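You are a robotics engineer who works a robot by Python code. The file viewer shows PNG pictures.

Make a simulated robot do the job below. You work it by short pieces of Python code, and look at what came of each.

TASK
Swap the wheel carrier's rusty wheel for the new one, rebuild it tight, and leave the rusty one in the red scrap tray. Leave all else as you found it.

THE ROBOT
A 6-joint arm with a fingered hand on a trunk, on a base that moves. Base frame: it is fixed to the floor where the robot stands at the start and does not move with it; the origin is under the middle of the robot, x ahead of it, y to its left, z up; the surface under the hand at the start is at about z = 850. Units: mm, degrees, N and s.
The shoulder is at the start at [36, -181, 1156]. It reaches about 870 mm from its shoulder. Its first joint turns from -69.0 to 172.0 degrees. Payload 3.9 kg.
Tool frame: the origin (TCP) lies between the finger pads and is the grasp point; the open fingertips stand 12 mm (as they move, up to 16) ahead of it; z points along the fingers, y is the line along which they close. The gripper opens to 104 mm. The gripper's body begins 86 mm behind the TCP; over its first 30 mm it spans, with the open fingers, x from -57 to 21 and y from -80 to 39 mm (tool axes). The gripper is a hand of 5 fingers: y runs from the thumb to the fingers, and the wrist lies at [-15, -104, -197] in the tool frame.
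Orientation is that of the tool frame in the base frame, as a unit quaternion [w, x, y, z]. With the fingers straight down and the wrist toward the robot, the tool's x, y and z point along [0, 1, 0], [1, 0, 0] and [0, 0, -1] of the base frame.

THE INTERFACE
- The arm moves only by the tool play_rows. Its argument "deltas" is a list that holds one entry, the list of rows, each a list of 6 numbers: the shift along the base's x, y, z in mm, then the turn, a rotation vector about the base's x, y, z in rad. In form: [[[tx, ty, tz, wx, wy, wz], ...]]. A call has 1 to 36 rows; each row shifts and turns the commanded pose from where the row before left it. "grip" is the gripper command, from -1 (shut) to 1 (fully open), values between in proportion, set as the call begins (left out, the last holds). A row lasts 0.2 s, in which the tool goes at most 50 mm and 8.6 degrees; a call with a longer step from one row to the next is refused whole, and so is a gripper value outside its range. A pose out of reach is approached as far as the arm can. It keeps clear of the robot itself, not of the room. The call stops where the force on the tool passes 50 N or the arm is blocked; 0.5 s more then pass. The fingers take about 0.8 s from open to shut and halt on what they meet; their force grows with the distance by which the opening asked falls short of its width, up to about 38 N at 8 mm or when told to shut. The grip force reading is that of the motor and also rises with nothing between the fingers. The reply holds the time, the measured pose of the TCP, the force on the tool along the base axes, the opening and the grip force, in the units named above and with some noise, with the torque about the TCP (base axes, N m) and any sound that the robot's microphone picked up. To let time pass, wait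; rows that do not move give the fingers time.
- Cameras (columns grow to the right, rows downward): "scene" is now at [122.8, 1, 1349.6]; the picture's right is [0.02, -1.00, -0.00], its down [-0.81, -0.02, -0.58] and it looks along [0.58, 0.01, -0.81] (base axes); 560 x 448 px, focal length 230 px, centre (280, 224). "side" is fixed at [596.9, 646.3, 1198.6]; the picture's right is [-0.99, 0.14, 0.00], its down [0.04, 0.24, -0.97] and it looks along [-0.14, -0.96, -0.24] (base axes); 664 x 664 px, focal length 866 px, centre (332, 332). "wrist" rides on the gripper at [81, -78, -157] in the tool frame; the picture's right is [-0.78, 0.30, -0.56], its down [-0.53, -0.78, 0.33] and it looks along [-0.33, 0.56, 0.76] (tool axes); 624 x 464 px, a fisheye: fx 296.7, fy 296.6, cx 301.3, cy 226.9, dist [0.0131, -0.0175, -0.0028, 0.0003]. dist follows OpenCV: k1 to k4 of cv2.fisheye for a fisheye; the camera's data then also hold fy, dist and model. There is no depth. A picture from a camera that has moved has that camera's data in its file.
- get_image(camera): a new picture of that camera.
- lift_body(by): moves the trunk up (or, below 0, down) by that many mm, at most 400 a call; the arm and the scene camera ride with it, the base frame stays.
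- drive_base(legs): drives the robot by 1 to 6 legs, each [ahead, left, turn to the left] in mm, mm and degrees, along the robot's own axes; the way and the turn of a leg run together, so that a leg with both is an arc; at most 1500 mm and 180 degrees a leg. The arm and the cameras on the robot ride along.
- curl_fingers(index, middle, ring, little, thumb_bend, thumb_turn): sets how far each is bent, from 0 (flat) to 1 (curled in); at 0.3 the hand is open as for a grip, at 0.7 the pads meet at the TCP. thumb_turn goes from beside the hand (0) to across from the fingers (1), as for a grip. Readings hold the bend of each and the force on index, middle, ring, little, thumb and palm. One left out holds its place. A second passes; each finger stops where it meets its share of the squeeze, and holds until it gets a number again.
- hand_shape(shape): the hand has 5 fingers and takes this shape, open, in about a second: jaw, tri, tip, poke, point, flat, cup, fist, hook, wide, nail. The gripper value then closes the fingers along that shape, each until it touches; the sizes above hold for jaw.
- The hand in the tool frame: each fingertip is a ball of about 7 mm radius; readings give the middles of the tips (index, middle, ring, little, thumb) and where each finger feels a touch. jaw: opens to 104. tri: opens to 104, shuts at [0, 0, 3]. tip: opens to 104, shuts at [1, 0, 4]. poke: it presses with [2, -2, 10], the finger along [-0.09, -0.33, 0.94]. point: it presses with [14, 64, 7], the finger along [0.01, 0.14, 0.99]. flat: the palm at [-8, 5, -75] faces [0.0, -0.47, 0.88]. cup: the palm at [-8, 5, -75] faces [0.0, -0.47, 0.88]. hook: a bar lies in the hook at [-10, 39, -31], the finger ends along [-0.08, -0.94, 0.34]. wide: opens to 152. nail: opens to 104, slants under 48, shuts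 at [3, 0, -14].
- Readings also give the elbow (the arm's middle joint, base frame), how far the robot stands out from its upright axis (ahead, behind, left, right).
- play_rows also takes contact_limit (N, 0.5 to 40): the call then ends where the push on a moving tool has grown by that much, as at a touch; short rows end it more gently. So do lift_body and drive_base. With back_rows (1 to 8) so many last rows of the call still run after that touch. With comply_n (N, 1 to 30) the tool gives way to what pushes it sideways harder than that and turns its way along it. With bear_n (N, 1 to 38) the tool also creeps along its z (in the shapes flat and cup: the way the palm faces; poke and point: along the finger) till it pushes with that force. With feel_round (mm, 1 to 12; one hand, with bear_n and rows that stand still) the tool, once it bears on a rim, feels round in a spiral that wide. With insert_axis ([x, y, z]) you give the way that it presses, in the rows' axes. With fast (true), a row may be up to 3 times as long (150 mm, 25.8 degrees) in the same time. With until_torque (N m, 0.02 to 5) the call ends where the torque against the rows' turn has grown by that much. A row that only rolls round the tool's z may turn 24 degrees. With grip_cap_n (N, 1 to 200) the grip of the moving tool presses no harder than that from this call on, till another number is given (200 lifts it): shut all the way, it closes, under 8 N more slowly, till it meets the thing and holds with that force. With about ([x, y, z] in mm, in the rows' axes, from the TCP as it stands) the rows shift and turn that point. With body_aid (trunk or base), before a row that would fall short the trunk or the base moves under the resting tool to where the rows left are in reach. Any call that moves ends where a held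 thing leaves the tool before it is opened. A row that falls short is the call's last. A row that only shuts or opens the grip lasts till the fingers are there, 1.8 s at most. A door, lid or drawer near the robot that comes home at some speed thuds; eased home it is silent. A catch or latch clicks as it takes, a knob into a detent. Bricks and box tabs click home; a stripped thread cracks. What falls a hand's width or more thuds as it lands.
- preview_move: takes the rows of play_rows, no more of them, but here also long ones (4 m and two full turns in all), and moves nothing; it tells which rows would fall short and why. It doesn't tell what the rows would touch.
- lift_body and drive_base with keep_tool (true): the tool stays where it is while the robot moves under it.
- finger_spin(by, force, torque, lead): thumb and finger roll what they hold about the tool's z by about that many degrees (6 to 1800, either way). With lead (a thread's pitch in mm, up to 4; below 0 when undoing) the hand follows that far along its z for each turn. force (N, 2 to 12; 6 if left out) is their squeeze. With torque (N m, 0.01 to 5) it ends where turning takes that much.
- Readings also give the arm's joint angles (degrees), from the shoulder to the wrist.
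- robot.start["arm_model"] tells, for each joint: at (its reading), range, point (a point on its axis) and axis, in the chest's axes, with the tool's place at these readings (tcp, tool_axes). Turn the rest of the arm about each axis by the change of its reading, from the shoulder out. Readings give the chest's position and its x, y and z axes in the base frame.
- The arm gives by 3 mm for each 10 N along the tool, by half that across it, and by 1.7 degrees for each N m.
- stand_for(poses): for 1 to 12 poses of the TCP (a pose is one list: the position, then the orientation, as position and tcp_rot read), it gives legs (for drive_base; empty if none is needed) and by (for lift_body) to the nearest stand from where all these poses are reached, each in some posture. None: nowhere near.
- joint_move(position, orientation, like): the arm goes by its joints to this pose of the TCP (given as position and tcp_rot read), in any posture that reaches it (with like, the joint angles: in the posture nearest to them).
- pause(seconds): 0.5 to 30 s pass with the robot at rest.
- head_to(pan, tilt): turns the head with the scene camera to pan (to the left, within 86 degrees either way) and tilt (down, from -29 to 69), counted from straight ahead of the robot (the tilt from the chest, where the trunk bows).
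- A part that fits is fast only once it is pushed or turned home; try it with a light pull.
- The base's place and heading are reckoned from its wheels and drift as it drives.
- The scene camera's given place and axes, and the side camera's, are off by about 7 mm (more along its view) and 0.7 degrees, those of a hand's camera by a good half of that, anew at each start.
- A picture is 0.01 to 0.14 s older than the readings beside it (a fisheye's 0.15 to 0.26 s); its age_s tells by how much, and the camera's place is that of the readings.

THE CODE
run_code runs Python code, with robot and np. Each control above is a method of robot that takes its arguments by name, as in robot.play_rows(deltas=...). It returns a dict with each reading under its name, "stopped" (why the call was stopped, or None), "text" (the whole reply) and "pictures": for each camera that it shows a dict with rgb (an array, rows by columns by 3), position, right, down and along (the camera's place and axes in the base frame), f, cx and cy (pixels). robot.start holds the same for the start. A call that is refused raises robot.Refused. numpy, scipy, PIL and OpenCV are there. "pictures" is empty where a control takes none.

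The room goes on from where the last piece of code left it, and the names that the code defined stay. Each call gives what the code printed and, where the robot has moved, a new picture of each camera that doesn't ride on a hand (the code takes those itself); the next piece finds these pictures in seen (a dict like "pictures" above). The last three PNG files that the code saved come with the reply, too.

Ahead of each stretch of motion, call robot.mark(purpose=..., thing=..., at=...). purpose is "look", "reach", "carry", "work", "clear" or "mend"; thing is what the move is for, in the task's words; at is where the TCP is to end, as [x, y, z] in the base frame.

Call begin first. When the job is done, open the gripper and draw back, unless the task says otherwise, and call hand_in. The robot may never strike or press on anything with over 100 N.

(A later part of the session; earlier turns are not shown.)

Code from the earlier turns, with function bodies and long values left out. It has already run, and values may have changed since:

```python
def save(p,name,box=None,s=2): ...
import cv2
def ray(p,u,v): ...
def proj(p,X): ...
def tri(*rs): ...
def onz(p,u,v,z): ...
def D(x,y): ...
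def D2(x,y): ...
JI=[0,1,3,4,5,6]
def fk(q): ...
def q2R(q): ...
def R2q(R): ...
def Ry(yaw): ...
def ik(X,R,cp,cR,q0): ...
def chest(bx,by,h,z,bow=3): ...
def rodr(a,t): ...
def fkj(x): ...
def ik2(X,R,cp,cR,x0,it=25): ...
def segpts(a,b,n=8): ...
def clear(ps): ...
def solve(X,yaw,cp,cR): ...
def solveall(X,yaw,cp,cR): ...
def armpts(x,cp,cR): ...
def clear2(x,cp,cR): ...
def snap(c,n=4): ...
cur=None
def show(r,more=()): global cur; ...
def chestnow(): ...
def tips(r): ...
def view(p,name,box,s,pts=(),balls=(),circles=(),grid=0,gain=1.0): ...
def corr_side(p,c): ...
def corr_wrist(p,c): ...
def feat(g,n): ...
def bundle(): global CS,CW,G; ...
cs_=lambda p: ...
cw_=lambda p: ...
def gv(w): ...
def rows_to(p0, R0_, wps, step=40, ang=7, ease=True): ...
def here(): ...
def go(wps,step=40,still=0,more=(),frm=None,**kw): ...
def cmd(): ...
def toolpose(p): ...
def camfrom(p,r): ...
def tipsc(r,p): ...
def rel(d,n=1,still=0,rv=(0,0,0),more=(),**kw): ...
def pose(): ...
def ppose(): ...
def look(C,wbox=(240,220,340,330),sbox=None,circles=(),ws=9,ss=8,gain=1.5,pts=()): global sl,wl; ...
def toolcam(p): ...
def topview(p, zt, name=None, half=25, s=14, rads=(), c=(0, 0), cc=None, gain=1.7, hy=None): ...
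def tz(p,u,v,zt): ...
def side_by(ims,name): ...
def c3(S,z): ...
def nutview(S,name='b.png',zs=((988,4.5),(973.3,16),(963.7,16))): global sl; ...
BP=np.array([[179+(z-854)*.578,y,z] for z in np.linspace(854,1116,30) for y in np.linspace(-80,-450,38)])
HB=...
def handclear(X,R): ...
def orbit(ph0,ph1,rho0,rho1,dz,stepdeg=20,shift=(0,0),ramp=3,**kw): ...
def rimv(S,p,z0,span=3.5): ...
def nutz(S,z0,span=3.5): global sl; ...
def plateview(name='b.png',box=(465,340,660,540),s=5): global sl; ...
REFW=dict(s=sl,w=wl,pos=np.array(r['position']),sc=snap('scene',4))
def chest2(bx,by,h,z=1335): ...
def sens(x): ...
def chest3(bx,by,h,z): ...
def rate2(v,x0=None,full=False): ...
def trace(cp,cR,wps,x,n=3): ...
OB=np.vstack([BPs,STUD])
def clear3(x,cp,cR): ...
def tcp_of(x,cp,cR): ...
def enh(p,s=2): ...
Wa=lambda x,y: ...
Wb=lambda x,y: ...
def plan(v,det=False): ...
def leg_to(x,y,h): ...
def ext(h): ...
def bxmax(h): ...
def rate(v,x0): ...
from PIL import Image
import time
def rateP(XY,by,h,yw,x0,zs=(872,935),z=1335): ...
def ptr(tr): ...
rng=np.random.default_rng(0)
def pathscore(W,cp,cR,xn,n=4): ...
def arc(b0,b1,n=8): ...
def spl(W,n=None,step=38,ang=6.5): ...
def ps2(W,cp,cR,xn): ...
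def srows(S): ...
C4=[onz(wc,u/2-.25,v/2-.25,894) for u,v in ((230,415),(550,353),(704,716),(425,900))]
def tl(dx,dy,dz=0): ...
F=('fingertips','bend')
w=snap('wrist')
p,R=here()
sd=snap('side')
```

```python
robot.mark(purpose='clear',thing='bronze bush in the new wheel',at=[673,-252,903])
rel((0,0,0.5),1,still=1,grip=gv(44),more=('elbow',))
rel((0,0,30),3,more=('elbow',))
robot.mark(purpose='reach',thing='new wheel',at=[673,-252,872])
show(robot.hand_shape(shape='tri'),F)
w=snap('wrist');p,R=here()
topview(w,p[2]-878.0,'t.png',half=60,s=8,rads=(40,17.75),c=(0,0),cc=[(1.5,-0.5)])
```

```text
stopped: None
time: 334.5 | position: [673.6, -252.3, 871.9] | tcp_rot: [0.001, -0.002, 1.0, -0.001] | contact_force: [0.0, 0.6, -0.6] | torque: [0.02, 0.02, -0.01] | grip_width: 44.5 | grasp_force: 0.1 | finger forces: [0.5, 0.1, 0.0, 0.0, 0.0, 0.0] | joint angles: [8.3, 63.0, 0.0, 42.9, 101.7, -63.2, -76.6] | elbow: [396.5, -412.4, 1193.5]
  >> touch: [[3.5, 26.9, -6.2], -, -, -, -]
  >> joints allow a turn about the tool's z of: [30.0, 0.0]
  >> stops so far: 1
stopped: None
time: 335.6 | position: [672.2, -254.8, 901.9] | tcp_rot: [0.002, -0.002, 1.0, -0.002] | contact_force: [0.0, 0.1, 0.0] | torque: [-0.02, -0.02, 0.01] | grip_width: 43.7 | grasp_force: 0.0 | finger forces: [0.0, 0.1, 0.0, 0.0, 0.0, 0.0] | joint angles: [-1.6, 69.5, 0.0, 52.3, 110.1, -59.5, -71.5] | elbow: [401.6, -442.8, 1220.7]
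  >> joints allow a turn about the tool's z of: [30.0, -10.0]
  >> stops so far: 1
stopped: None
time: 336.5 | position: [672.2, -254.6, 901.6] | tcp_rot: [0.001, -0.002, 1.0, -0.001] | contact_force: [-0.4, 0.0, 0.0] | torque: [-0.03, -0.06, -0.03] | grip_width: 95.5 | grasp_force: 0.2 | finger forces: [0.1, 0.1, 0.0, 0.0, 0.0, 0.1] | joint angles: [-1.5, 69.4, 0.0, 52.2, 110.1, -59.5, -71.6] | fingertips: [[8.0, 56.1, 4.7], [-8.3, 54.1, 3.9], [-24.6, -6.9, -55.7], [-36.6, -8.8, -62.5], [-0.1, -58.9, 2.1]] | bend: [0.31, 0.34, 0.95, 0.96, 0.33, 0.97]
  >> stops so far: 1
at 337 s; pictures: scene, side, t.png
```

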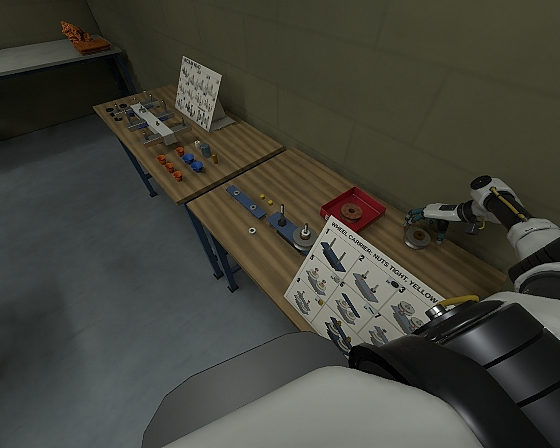

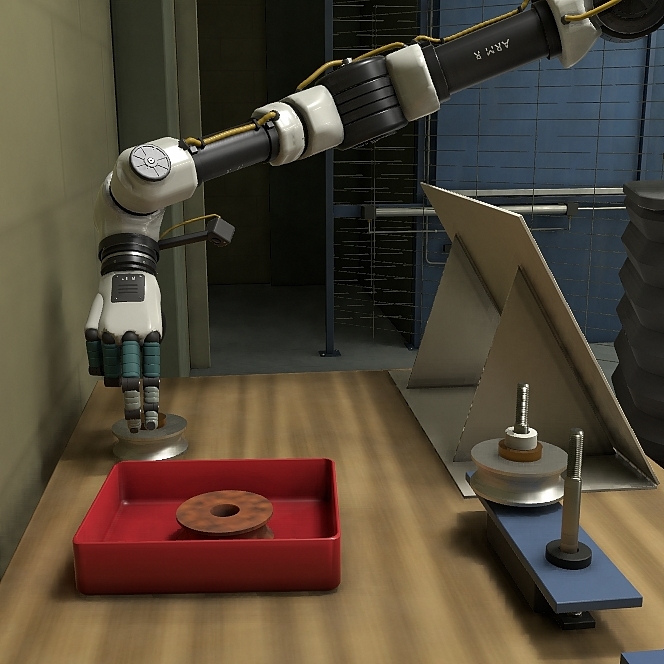

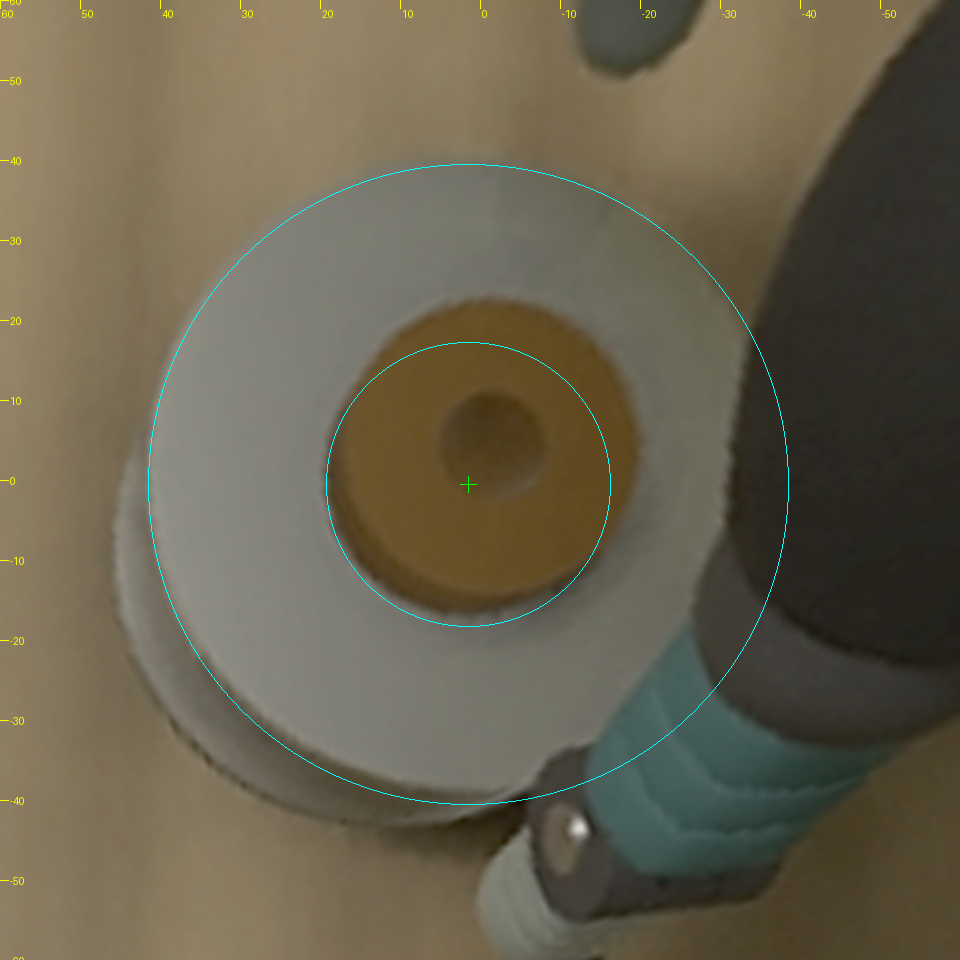

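```python
rel(tl(0.4,1.2,-29.5),3,still=1,more=('elbow',))
rel((0,0,0),1,still=4,grip=-1,grip_cap_n=24,more=F+('elbow',))
w=snap('wrist');p,R=here()
topview(w,p[2]-878.0,'t.png',half=60,s=8,rads=(40,17.75),c=(0,0),cc=[(1.5,-0.5)])
sd=snap('side');view(cs_(sd),'s.png',(90,360,220,470),9,gain=1.5)
```

```text
stopped: None
time: 337.6 | position: [673.0, -253.0, 872.9] | tcp_rot: [0.001, -0.002, 1.0, -0.001] | contact_force: [-0.1, -0.2, 0.4] | torque: [0.03, 0.01, 0.0] | grip_width: 97.8 | grasp_force: 0.1 | finger forces: [0.1, 0.1, 0.1, 0.0, 0.0, 0.0] | joint angles: [7.9, 63.3, 0.0, 43.5, 102.0, -63.1, -76.2] | elbow: [394.5, -416.4, 1192.4]
  >> joints allow a turn about the tool's z of: [30.0, 0.0]
  >> stops so far: 1
stopped: None
time: 340.2 | position: [673.0, -252.5, 872.1] | tcp_rot: [0.0, -0.001, 1.0, -0.002] | contact_force: [0.3, -1.4, 0.6] | torque: [-0.07, 0.05, -0.04] | grip_width: 64.4 | grasp_force: 23.5 | finger forces: [12.9, 10.7, 0.1, 0.0, 25.9, 0.0] | joint angles: [7.7, 63.3, 0.0, 43.7, 101.9, -62.9, -76.1] | fingertips: [[8.7, 40.3, 3.7], [-8.1, 39.5, 4.3], [-23.9, -6.9, -64.3], [-36.0, -8.8, -68.0], [1.2, -43.2, 3.0]] | bend: [0.44, 0.46, 1.0, 1.0, 0.47, 0.99] | elbow: [394.5, -416.4, 1192.4]
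  >> mean force: [-0.05, -0.61, -0.09]
  >> touch: [[10.5, 38.7, -2.3], [-8.1, 34.8, 2.1], -, -, [0.1, -38.8, -3.3]]
  >> joints allow a turn about the tool's z of: [30.0, 0.0]
  >> stops so far: 1
at 340 s; pictures: scene, side, t.png, s.png
```

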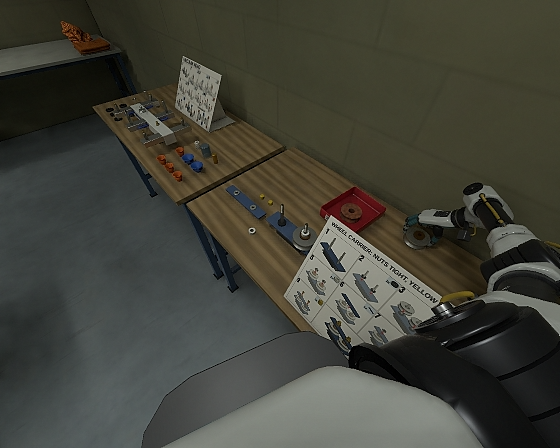

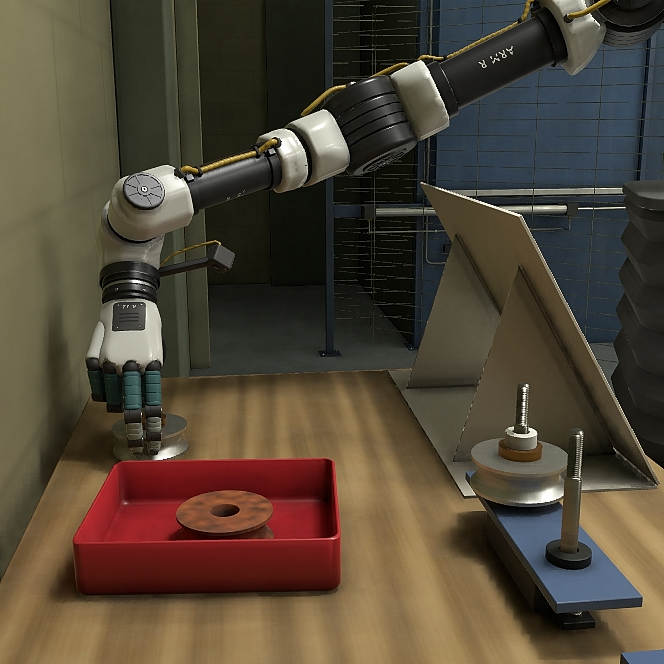

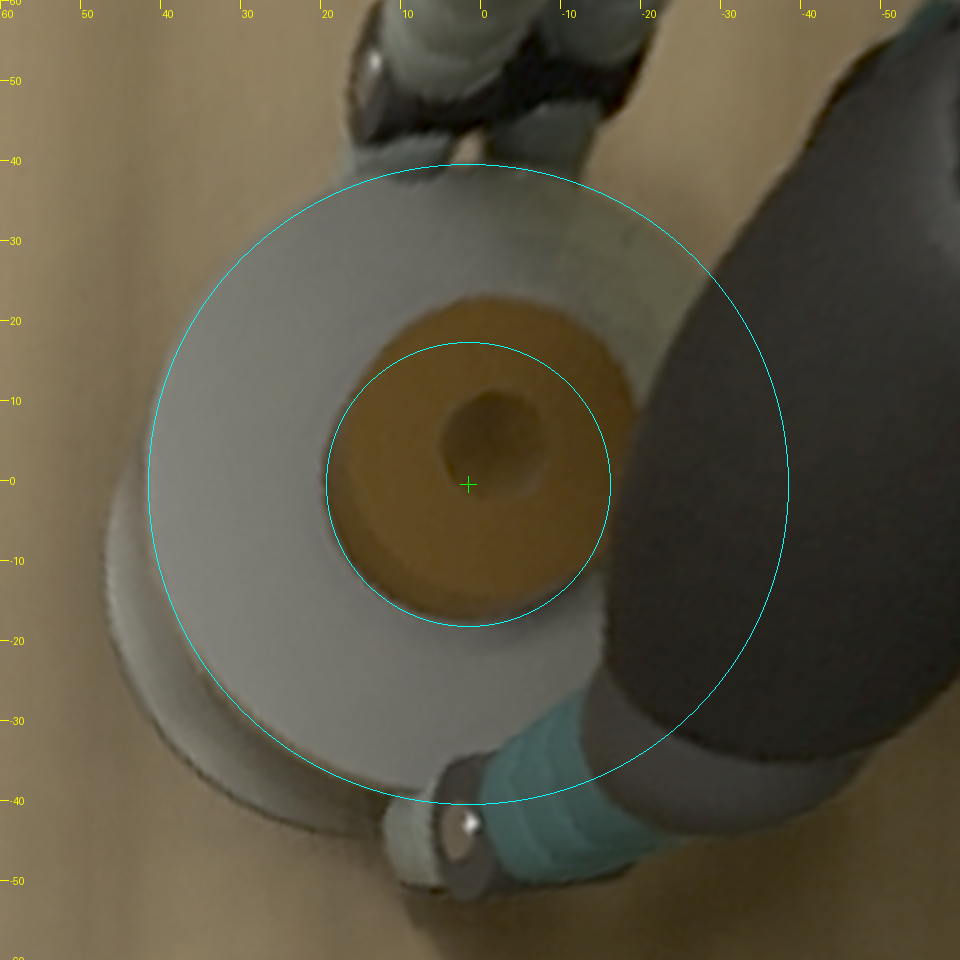

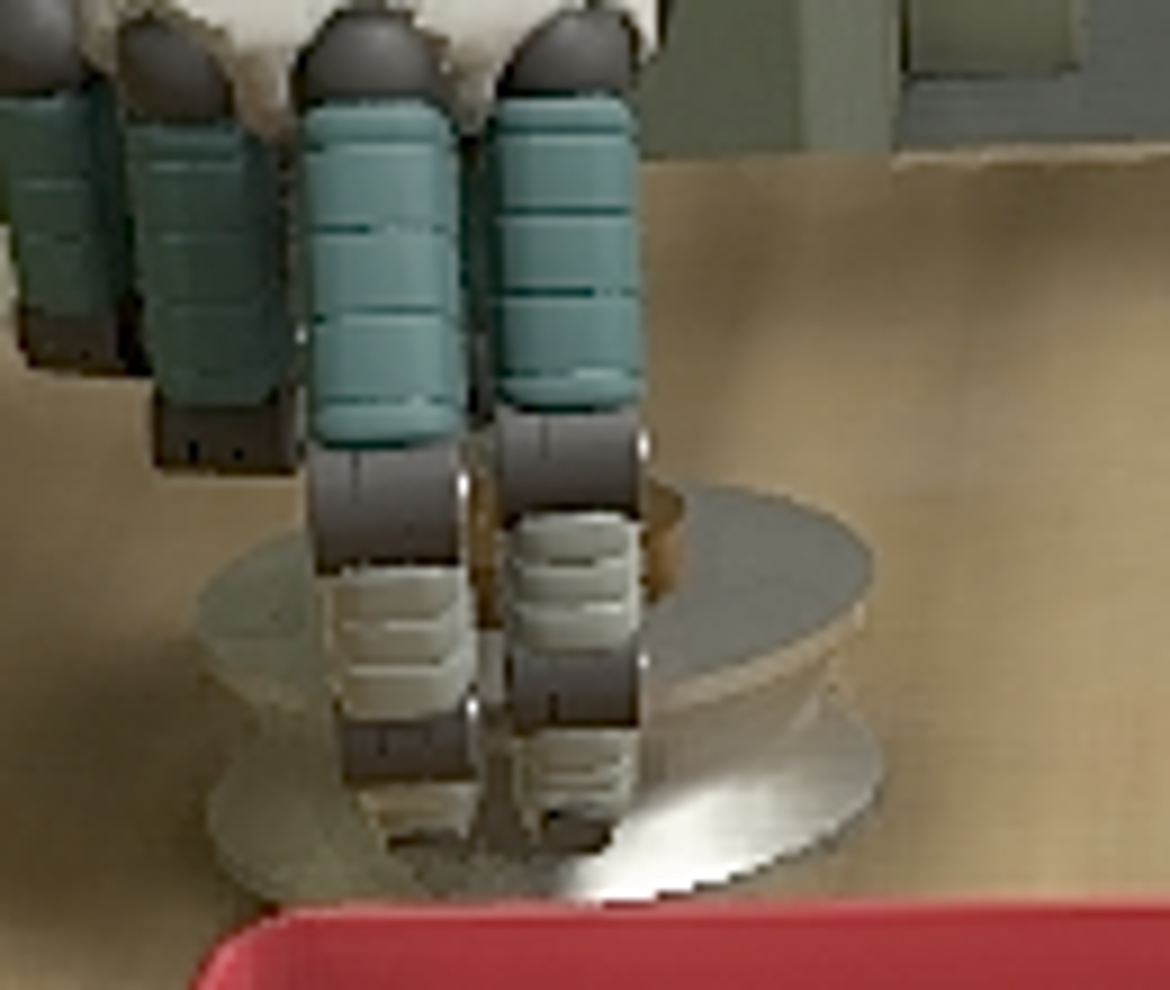

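```python
print(HB.min(0),HB.max(0),len(HB),BP.min(0),BP.max(0),len(BP))
from scipy.spatial import cKDTree
th_=np.linspace(0,2*np.pi,12,endpoint=False)
HW=np.vstack([HB,np.c_[40*np.cos(th_),40*np.sin(th_),np.full(12,22)],[[0,0,22]]])
SPH=np.array([[-15,-55,-135,42],[-15,-80,-165,45],[-15,-104,-197,55],[81,-78,-157,32],[45,-85,-165,20]])
strut=np.array([[330+ (1116-z)*0.35*u,y,z] for y in (-130,-400) for z in np.linspace(860,1080,8) for u in (0.3,0.6,1.0)])
studs=np.array([[352,y,z] for y in (111,1) for z in np.linspace(930,989,6)])
trayp=np.array([C4[i]+(C4[(i+1)%4]-C4[i])*s for i in range(4) for s in np.linspace(0,1,8)])
KT=cKDTree(np.vstack([BP,OB,strut,studs,trayp]))
def hc(X,R):
    P_=HW@R.T+X;S_=SPH[:,:3]@R.T+X
    return min(KT.query(P_)[0].min(),(KT.query(S_)[0]-SPH[:,3]).min(),785-P_[:,0].max(),(785-S_[:,0]-SPH[:,3]).min())
b0=tuple(cur['robot x, y, heading']);cp,cR=chestnow();xn=np.array(cur['joint angles'])[JI];p,R=here()
A_=(-269.6,215.2,28.3);ARC=arc(b0,A_,10);CH=[chest3(*b,1335.5) for b in ARC]
def ev(v):
    X,yw=v[:3],v[3]
    tr=trace(*CH[0],[(p,90),((p[0],p[1],925),90),(X,yw)],xn,3)
    if tr is None: return -9,None
    xq=tr[-1][2];cl=[];hh=[]
    for c2,R2 in CH:
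        Xi,yi=tcp_of(xq,c2,R2);cl.append(clear3(xq,c2,R2));hh.append(hc(Xi,Ry(yi)))
    tr2=trace(*CH[-1],[(Xi,yi),((352,111,1030),v[4])],xq,4)
    if tr2 is None: return -8,None
    T=tr[3:]+tr2
    c=min(min(cl),min(t[3] for t in T));h_=min(min(hh),min(hc(t[0],Ry(t[1])) for t in tr[5:]+tr2[:-1]))
    s=max(t[4] for t in T);m=min(t[5] for t in T);j2=max(t[2][1] for t in T)
    L=np.linalg.norm(X-p)+np.linalg.norm(Xi-[352,111,1030])+3*abs(yw-90)+3*abs(yi-v[4])
    return min(c/50,h_/40,1.15/s,m/10,(90-j2)/10,1)-L/4000,(round(c),round(h_),round(s,2),round(m),round(j2),np.round(Xi),round(yi),np.round(xq))
v=np.array([620,-30,1100,110,30.]);best=ev(v);print(best);t0=time.time();sg=np.array([25,25,30,8,15])
while time.time()-t0<40:
    w_=v+sg*rng.normal(size=5)*rng.choice([0.15,0.5,1]);w_[4]=np.clip(w_[4],0,60);e=ev(w_)
    if e[0]>best[0]: best=e;v=w_
print(np.round(v),best)
```

```text
[ -58.  -80. -116.] [ 24.  65. -30.] 100 [ 179. -450.  854.] [ 330.4  -80.  1116. ] 1140
(np.float64(0.7557556120308935), (49, 37, np.float64(0.83), 17, 72, array([ 434.,  -24., 1100.]), 69, array([ 51.,  48.,  58.,  66., -98., -57.])))
[ 626.   10. 1111.   99.   59.] (np.float64(0.8594699476471594), (53, 40, np.float64(0.83), 22, 72, array([ 465.,    2., 1111.]), 59, array([ 55.,  43.,  56.,  56., -93., -48.])))
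at 340 s; pictures: none, as the robot has not moved
```

```python
W=[(p,90),((p[0],p[1]+2,915),90),((655,-150,1010),95),((626,10,1111),99)]
S=spl(W,step=34);tr=trace(cp,cR,S,xn,1);ptr(tr);print([round(hc(t[0],Ry(t[1]))) for t in tr])
xq=tr[-1][2];Xi,yi=tcp_of(xq,*CH[-1]);ptr(trace(*CH[-1],[(Xi,yi),((352,111,1030),0)],xq,6))
rows=srows(S);pv=robot.preview_move(deltas=[rows])['text'];print(pv)
if pv.startswith('every row') and min(t[3] for t in tr[2:])>45 and max(t[2][1] for t in tr)<82:
    robot.mark(purpose='carry',thing='new wheel with its bush to the left stud',at=[352,111,920])
    r=robot.play_rows(deltas=[rows]);show(r,('elbow','chest position'))
```

```text
[ 673. -252.  872.] 90 [ 10.  62.  42. 100. -64. -77.] c 42 s 1.02 m 40 [ 400. -415. 1188.]
   [ 673. -253.  894.] 90 [  3.  67.  49. 106. -61. -73.] c 56 s 0.86 m 47 [ 403. -436. 1204.]
   [ 673. -250.  918.] 90 [ -3.  71.  54. 111. -59. -69.] c 75 s 0.83 m 52 [ 408. -450. 1226.]
   [ 671. -239.  941.] 91 [ -6.  75.  59. 115. -57. -66.] c 93 s 0.86 m 49 [ 413. -457. 1246.]
   [ 668. -219.  964.] 92 [ -6.  77.  63. 114. -57. -63.] c 103 s 0.91 m 50 [ 416. -457. 1258.]
   [ 663. -192.  984.] 93 [ -1.  76.  66. 108. -60. -57.] c 101 s 0.85 m 55 [ 417. -450. 1255.]
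   [ 657. -162. 1003.] 94 [  7.  73.  68. 100. -66. -53.] c 88 s 0.73 m 49 [ 416. -435. 1239.]
   [ 651. -131. 1022.] 96 [ 16.  68.  69.  91. -72. -49.] c 73 s 0.62 m 43 [ 415. -412. 1221.]
   [ 646. -101. 1040.] 97 [ 25.  63.  69.  83. -78. -47.] c 63 s 0.54 m 37 [ 414. -382. 1209.]
   [ 641.  -74. 1057.] 97 [ 32.  58.  67.  76. -83. -46.] c 57 s 0.49 m 32 [ 411. -351. 1202.]
   [ 637.  -49. 1073.] 98 [ 39.  54.  65.  70. -87. -46.] c 55 s 0.5 m 28 [ 408. -321. 1201.]
   [ 633.  -26. 1087.] 98 [ 45.  50.  63.  65. -90. -46.] c 57 s 0.53 m 25 [ 405. -292. 1205.]
   [ 629.   -7. 1100.] 99 [ 50.  47.  60.  60. -92. -46.] c 62 s 0.56 m 23 [ 401. -267. 1212.]
   [ 626.   10. 1111.] 99 [ 54.  44.  57.  57. -93. -47.] c 68 s 0.6 m 22 [ 397. -247. 1220.]
[42, 42, 42, 43, 44, 47, 50, 53, 57, 60, 64, 67, 70, 73]
   [ 462.   -1. 1113.] 58 [ 54.  44.  57.  57. -93. -47.] c 127 s 0.61 m 22 [ 121.  -47. 1222.]
   [ 444.   18. 1099.] 49 [ 41.  47.  75.  58. -88. -28.] c 105 s 0.41 m 27 [  91.  -74. 1183.]
   [ 425.   36. 1085.] 39 [ 31.  47.  87.  54. -83. -11.] c 90 s 0.34 m 32 [  67.  -89. 1159.]
   [ 407.   55. 1071.] 29 [ 25.  45.  96.  45. -82.   3.] c 86 s 0.3 m 33 [  49.  -88. 1136.]
   [ 389.   74. 1058.] 19 [ 22.  39. 102.  33. -85.  15.] c 95 s 0.28 m 30 [  34.  -71. 1110.]
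   [ 370.   92. 1044.] 10 [ 20.  32. 105.  20. -89.  23.] c 114 s 0.27 m 26 [  19.  -38. 1082.]
   [ 352.  111. 1030.] 0 [ 20.  23. 107.   6. -93.  29.] c 140 s 0.26 m 22 [   2.    5. 1059.]
every row is in reach
fingertips at the last pose, as now bent (base frame): [[610.0, 49.0, 1107.0], [627.0, 50.0, 1107.0], [650.0, 7.0, 1175.0], [662.0, 8.0, 1179.0], [632.0, -32.0, 1108.0]]
stopped: None
time: 344.1 | position: [626.2, 11.6, 1110.7] | tcp_rot: [0.001, -0.08, 0.997, -0.002] | contact_force: [0.3, 0.5, -10.1] | torque: [0.0, -0.02, -0.02] | grip_width: 63.8 | grasp_force: 23.5 | finger forces: [14.3, 10.9, 0.0, 0.0, 25.6, 0.1] | joint angles: [53.2, 44.9, 0.0, 59.8, 57.7, -94.0, -45.9] | elbow: [393.7, -248.0, 1217.5] | chest position: [-73.5, -327.2, 1335.8]
  >> touch: [[10.2, 39.7, -1.9], [-8.2, 34.9, 2.2], -, -, [-0.2, -39.4, -2.3]]
  >> joints allow a turn about the tool's z of: [150.0, -10.0]
  >> stops so far: 1
at 344 s; pictures: scene, side
```

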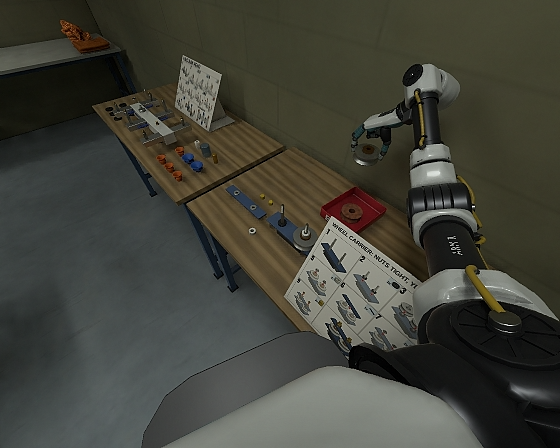

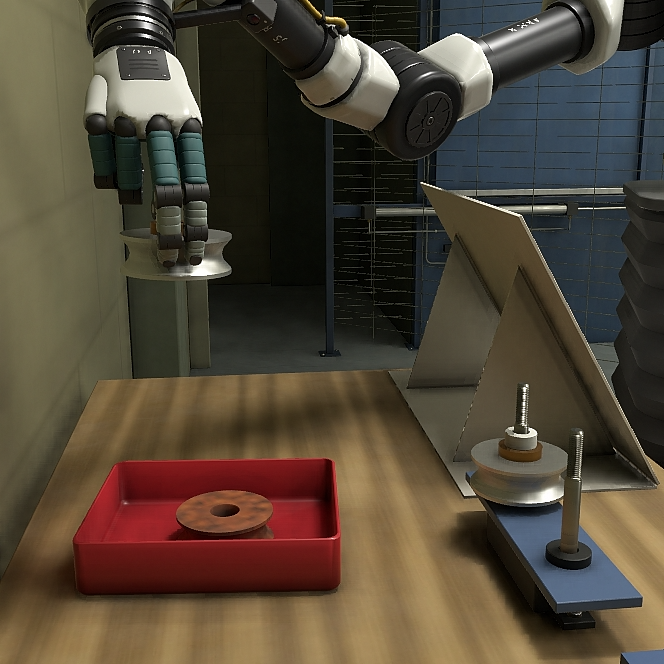

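```python
leg=leg_to(*A_);print(leg)
r=robot.drive_base(legs=[leg]);show(r,('elbow','chest position','robot x, y, heading'))
```

```text
[263.98626875809356, 503.8436067015944, -40.5]
stopped: None
time: 348.0 | position: [460.9, -8.5, 1112.8] | tcp_rot: [0.0, 0.275, 0.961, -0.002] | contact_force: [-0.5, -0.5, -9.3] | torque: [-0.02, 0.0, -0.02] | grip_width: 64.5 | grasp_force: 23.9 | finger forces: [14.1, 11.6, 0.0, 0.0, 26.1, 0.0] | joint angles: [53.2, 44.9, 0.0, 59.7, 57.7, -94.0, -45.9] | elbow: [117.2, -50.2, 1218.8] | chest position: [-288.4, 197.9, 1335.2] | robot x, y, heading: [-268.9, 215.2, 27.8]
  >> touch: [[8.8, 39.9, -2.3], [-8.8, 35.2, 1.4], -, -, [-0.5, -39.1, -1.6]]
  >> stops so far: 1
at 348 s; pictures: scene, side
```

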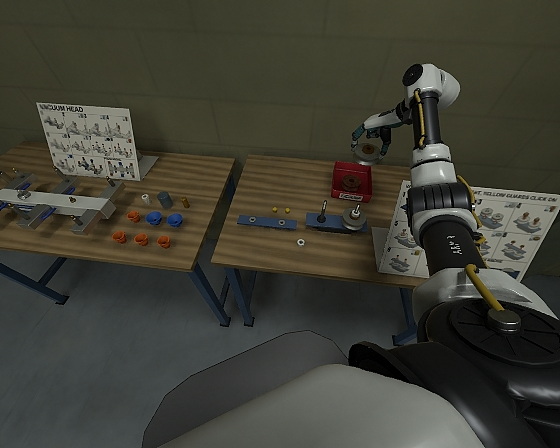

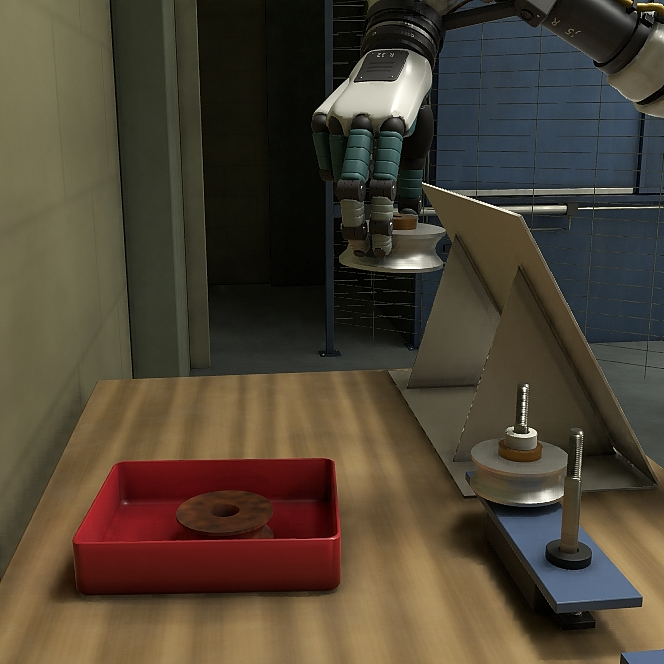

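```python
cp,cR=chestnow();xn=np.array(cur['joint angles'])[JI];p,R=here()
S=spl([(p,58),((420,72,1078),32),((352,111,1020),0)],step=30,ang=7)
tr=trace(cp,cR,S,xn,1);print([round(t[3]) for t in tr],[round(hc(t[0],Ry(t[1]))) for t in tr])
rows=srows(S)
r=robot.play_rows(deltas=[rows+[[0.]*6]*3]);show(r,('elbow','chest position','robot x, y, heading'))
print(type(REFW),[type(a) for a in REFW] if not isinstance(REFW,dict) else REFW.keys())
w=snap('wrist');sd=snap('side');p,R=here()
Image.fromarray(w['rgb']).resize((1248,928),Image.LANCZOS).save('w.png')
view(cs_(sd),'s.png',(490,320,660,500),6,gain=1.5)
```

```text
[125, 118, 110, 104, 102, 104, 108, 114, 121, 129, 137] [83, 82, 89, 95, 88, 69, 54, 39, 32, 20, 9]
stopped: None
time: 351.3 | position: [352.3, 113.6, 1018.4] | tcp_rot: [-0.002, 0.706, 0.708, -0.001] | contact_force: [-0.6, 0.2, -9.2] | torque: [0.01, 0.02, 0.0] | grip_width: 64.4 | grasp_force: 24.2 | finger forces: [14.1, 11.7, 0.1, 0.1, 26.1, 0.0] | joint angles: [19.0, 21.6, 0.0, 106.4, 4.7, -92.3, 28.3] | elbow: [-4.7, 11.9, 1058.1] | chest position: [-290.1, 200.0, 1336.1] | robot x, y, heading: [-268.8, 215.1, 27.8]
  >> mean force: [-0.07, -0.16, -9.48]
  >> touch: [[9.1, 39.3, -1.3], [-9.0, 35.3, 2.7], -, -, [-0.5, -39.3, -1.8]]
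  >> joints allow a turn about the tool's z of: [70.0, -110.0]
  >> stops so far: 1
<class 'dict'> dict_keys(['s', 'w', 'pos', 'sc'])
at 351 s; pictures: scene, side, w.png, s.png
```

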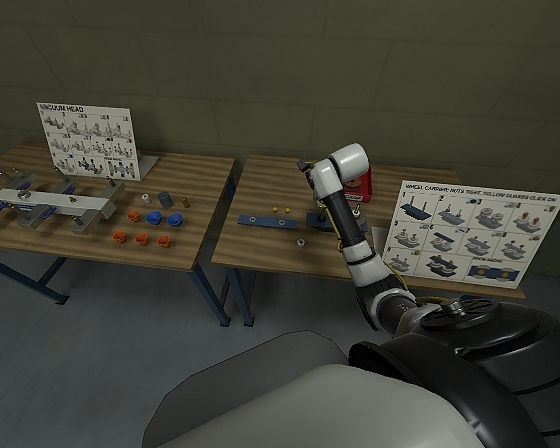

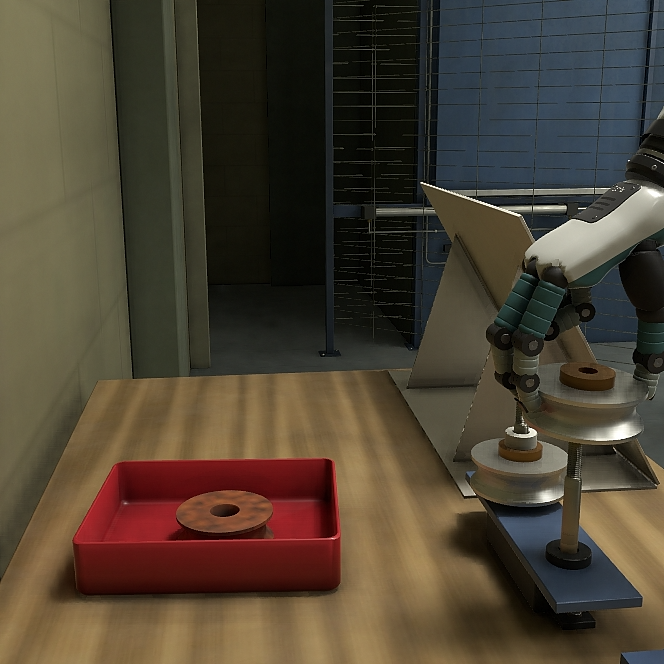

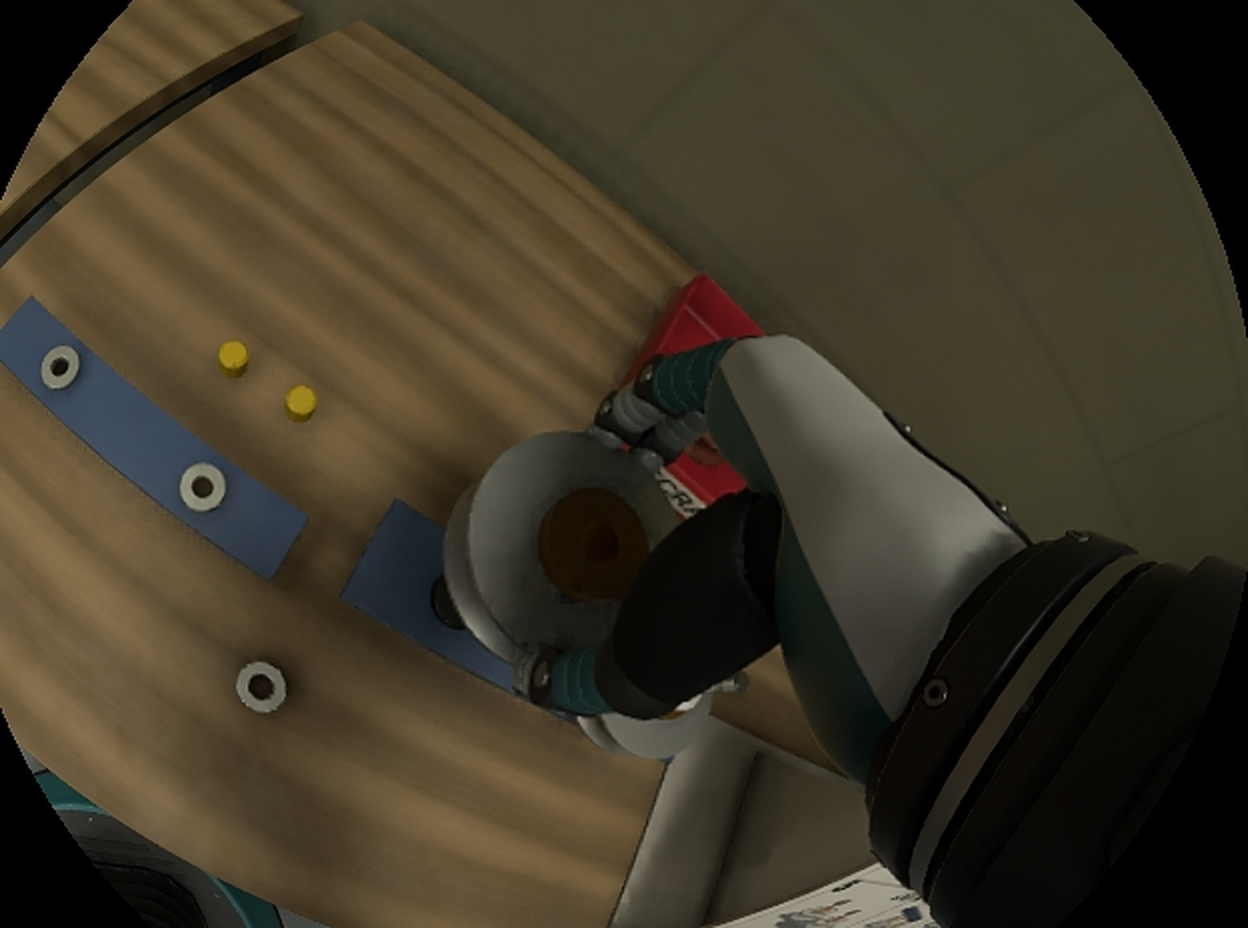

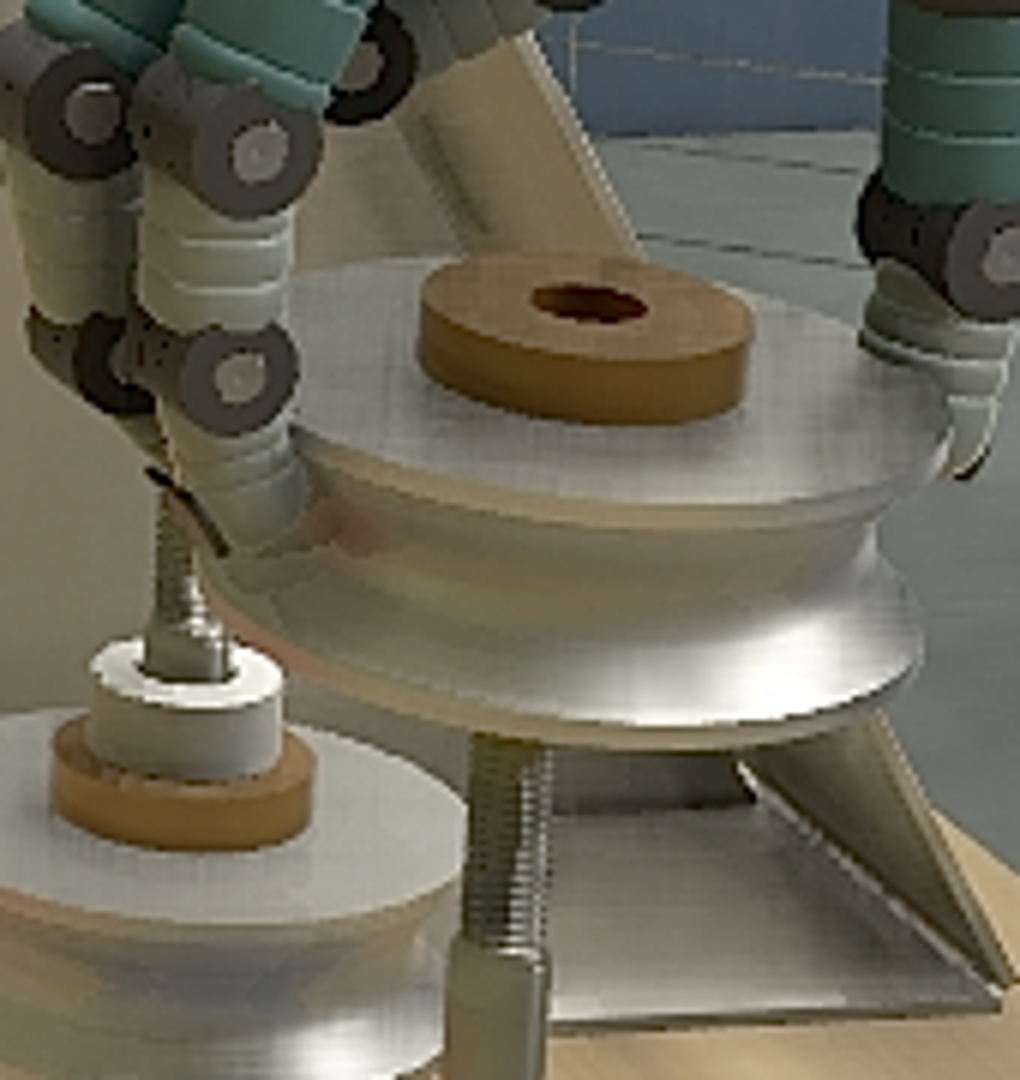

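```python
print(REFW['pos'])
def rect(pw,z,box,s=3):
    # base-frame top view: up=+x, left=+y ; box=(x0,x1,y0,y1)
    q=cw_(pw);xs=np.arange(box[1],box[0],-1/s);ys=np.arange(box[3],box[2],-1/s)
    Yg,Xg=np.meshgrid(ys,xs);uv=proj(q,np.c_[Xg.ravel(),Yg.ravel(),np.full(Xg.size,z)]).reshape(*Xg.shape,2).astype(np.float32)
    return cv2.remap(pw['rgb'],uv[...,0],uv[...,1],cv2.INTER_CUBIC)
def toolrect(pw,zt,box,s=3):
    q=toolcam(pw);ys=np.arange(box[3],box[2],-1/s);xs=np.arange(box[1],box[0],-1/s)
    Xg,Yg=np.meshgrid(xs,ys);uv=proj(q,np.c_[Xg.ravel(),Yg.ravel(),np.full(Xg.size,zt)]).reshape(*Xg.shape,2).astype(np.float32)
    return cv2.remap(pw['rgb'],uv[...,0],uv[...,1],cv2.INTER_CUBIC)
def reg(a,b,s=3):
    g=lambda i:cv2.GaussianBlur(cv2.cvtColor(i,cv2.COLOR_RGB2GRAY).astype(np.float32),(0,0),1.5)
    A,B=g(a),g(b);m=int(min(A.shape)*0.22)
    r=cv2.matchTemplate(B,A[m:-m,m:-m],cv2.TM_CCOEFF_NORMED);_,mx,_,(u,v)=cv2.minMaxLoc(r)
    return np.round([-(v-m)/s,-(u-m)/s],2),round(mx,2)  # (up, left) shift of b against a
for nm,c,z in (('spacer',(266,179),863),('guardR',(412,240),867),('guardL',(412,288),867),('washerR',(339,254),877),('washerL',(339,364),877),('plate corner',(333,166),889)):
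    box=(c[0]-35,c[0]+35,c[1]-35,c[1]+35)
    print(nm,reg(rect(REFW['w'],z,box,5),rect(w,z,box,5),5))
box=(220,450,80,400)
Image.fromarray(np.vstack([rect(REFW['w'],877,box),rect(w,877,box)])).save('r.png')
a=topview(REFW['w'],-14,half=48,s=7,rads=(17.75,6),c=(0,0),cc=[(2,-0.5)],gain=2.2);b=topview(w,-14,half=48,s=7,rads=(17.75,6),c=(0,0),cc=[(2,-0.5)],gain=2.2)
Image.fromarray(np.hstack([np.array(a),np.array(b)])).save('t.png')
a=view(cs_(REFW['s']),None,(500,340,660,480),5,gain=1.5,grid=10);b=view(cs_(sd),None,(500,340,660,480),5,gain=1.5,grid=10)
Image.fromarray(np.hstack([np.array(a),np.array(b)])).save('s.png')
```

```text
[ 351.9  111.1 1015.6]
spacer (array([ 2.2, -3.2]), 0.97)
guardR (array([ 3. , -4.6]), 0.99)
guardL (array([ 3.2, -4.4]), 0.99)
washerR (array([ 2.8, -4. ]), 0.99)
washerL (array([ 4., -4.]), 0.99)
plate corner (array([ 2.2, -3.8]), 0.95)
at 351 s; pictures: r.png, t.png, s.png
```

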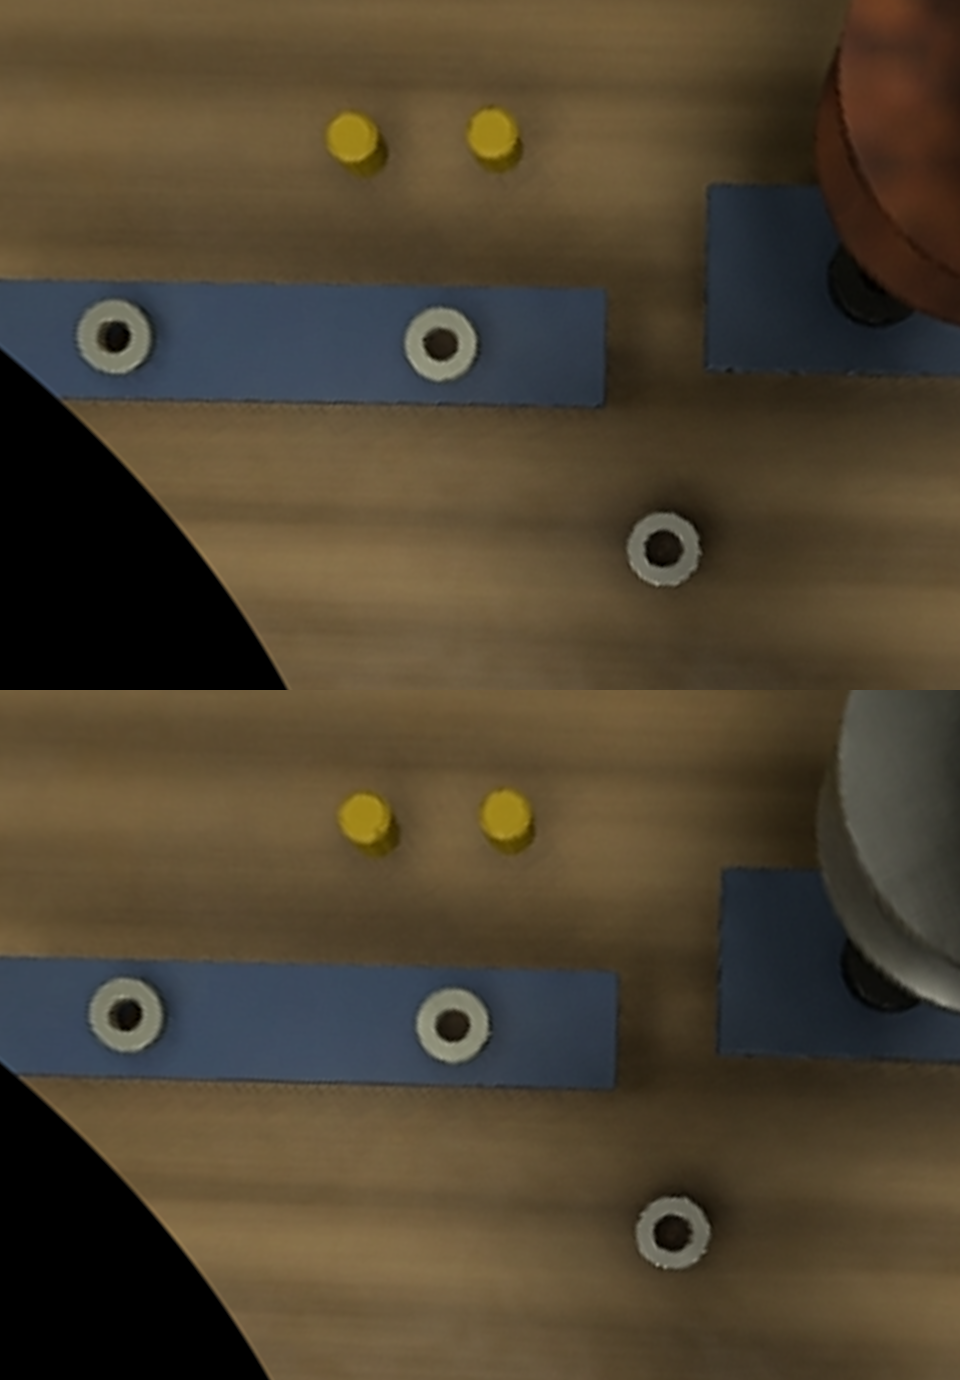

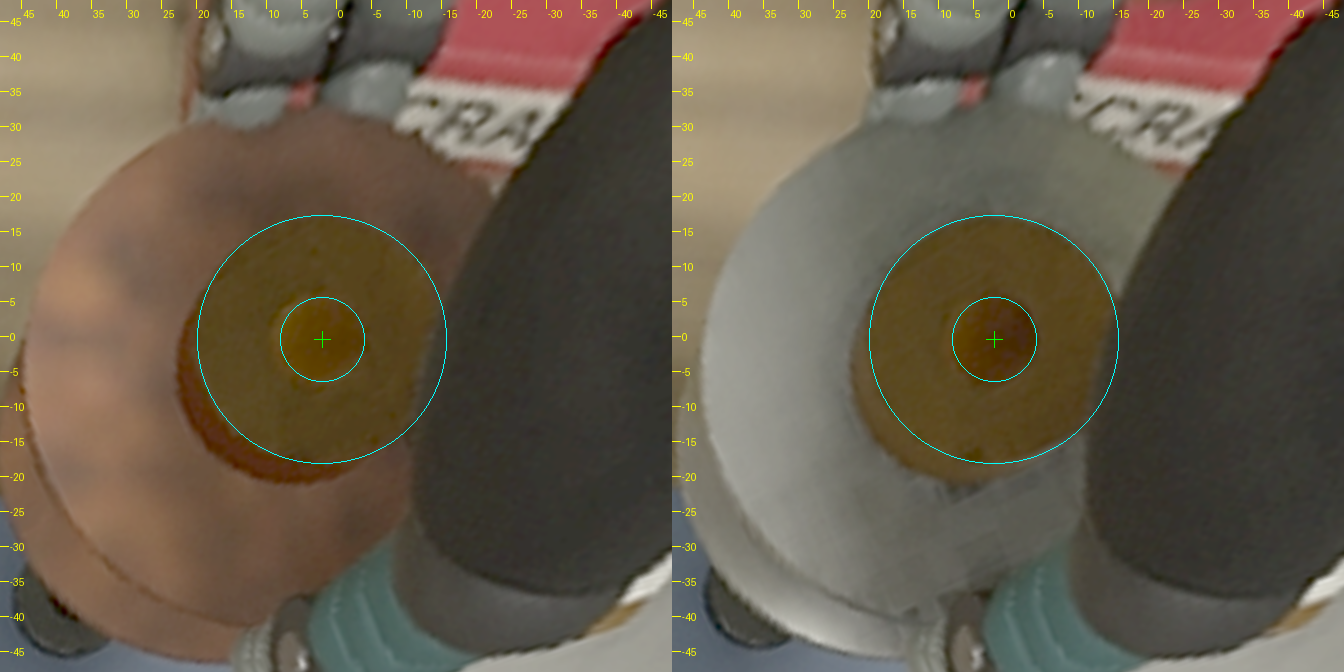

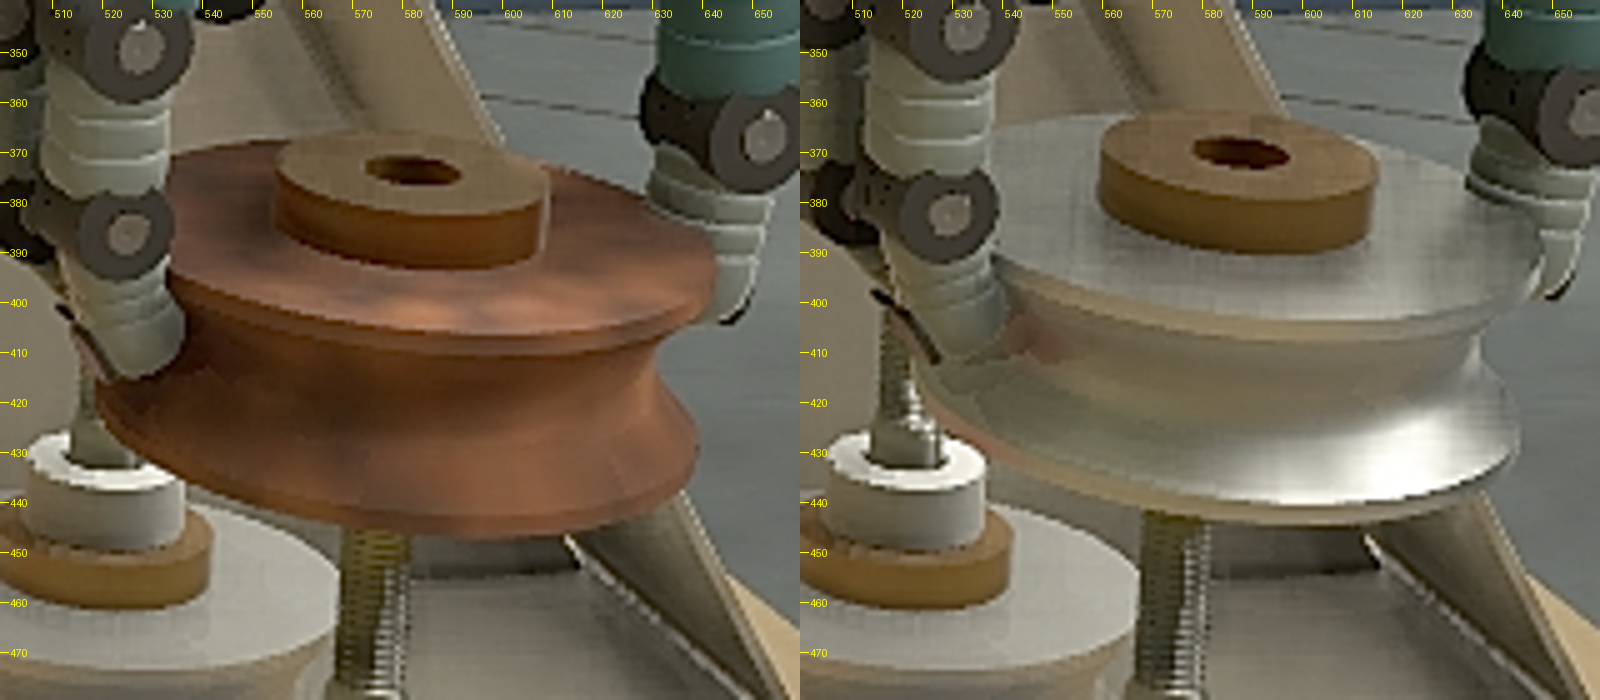

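```python
rel((1.2,-6.8,-3),2,still=3,more=('elbow',))
w=snap('wrist');sd=snap('side');p,R=here()
def treg(ref,zref,w,zw,items):
    for nm,c,z in items:
        box=(c[0]-30,c[0]+30,c[1]-30,c[1]+30)
        print(nm,'(tool y, tool x) shift',reg(toolrect(ref,zref-z,box,6),toolrect(w,zw-z,box,6),6))
IT=(('spacer',(67,-88),863),('guardR',(129,59),867),('washerR',(143,-14),877),('corner',(55,-20),889),('corner2',(55,35),889))
treg(REFW['w'],1015.6,w,p[2],IT)
a=topview(REFW['w'],1015.6-898,half=48,s=7,rads=(15,),c=(0,0),cc=[(0,0)],gain=2.2);b=topview(w,p[2]-898,half=48,s=7,rads=(15,),c=(0,0),cc=[(0,0)],gain=2.2)
Image.fromarray(np.hstack([np.array(a),np.array(b)])).save('t.png')
a=view(cs_(REFW['s']),None,(500,340,660,480),5,gain=1.5,grid=10);b=view(cs_(sd),None,(500,340,660,480),5,gain=1.5,grid=10)
Image.fromarray(np.hstack([np.array(a),np.array(b)])).save('s.png')
```

```text
stopped: None
time: 352.4 | position: [354.0, 105.4, 1014.5] | tcp_rot: [-0.002, 0.706, 0.708, -0.001] | contact_force: [0.1, -0.2, -9.3] | torque: [0.04, 0.0, -0.04] | grip_width: 64.4 | grasp_force: 23.9 | finger forces: [14.1, 11.6, 0.0, 0.0, 26.1, 0.0] | joint angles: [18.0, 23.1, 0.0, 106.2, 6.0, -91.0, 28.9] | elbow: [-6.8, 2.0, 1056.3]
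  >> mean force: [0.22, 0.0, -9.2]
  >> touch: [[8.6, 38.9, -1.9], [-8.7, 35.6, 2.0], -, -, [0.2, -38.7, -2.1]]
  >> joints allow a turn about the tool's z of: [70.0, -110.0]
  >> stops so far: 1
spacer (tool y, tool x) shift (array([2.8, 2.2]), 0.98)
guardR (tool y, tool x) shift (array([ 3.7, -0.3]), 0.99)
washerR (tool y, tool x) shift (array([3.7, 0.7]), 0.99)
corner (tool y, tool x) shift (array([1.8, 1.2]), 0.96)
corner2 (tool y, tool x) shift (array([2.2, 0.3]), 0.99)
at 352 s; pictures: scene, side, t.png, s.png
```

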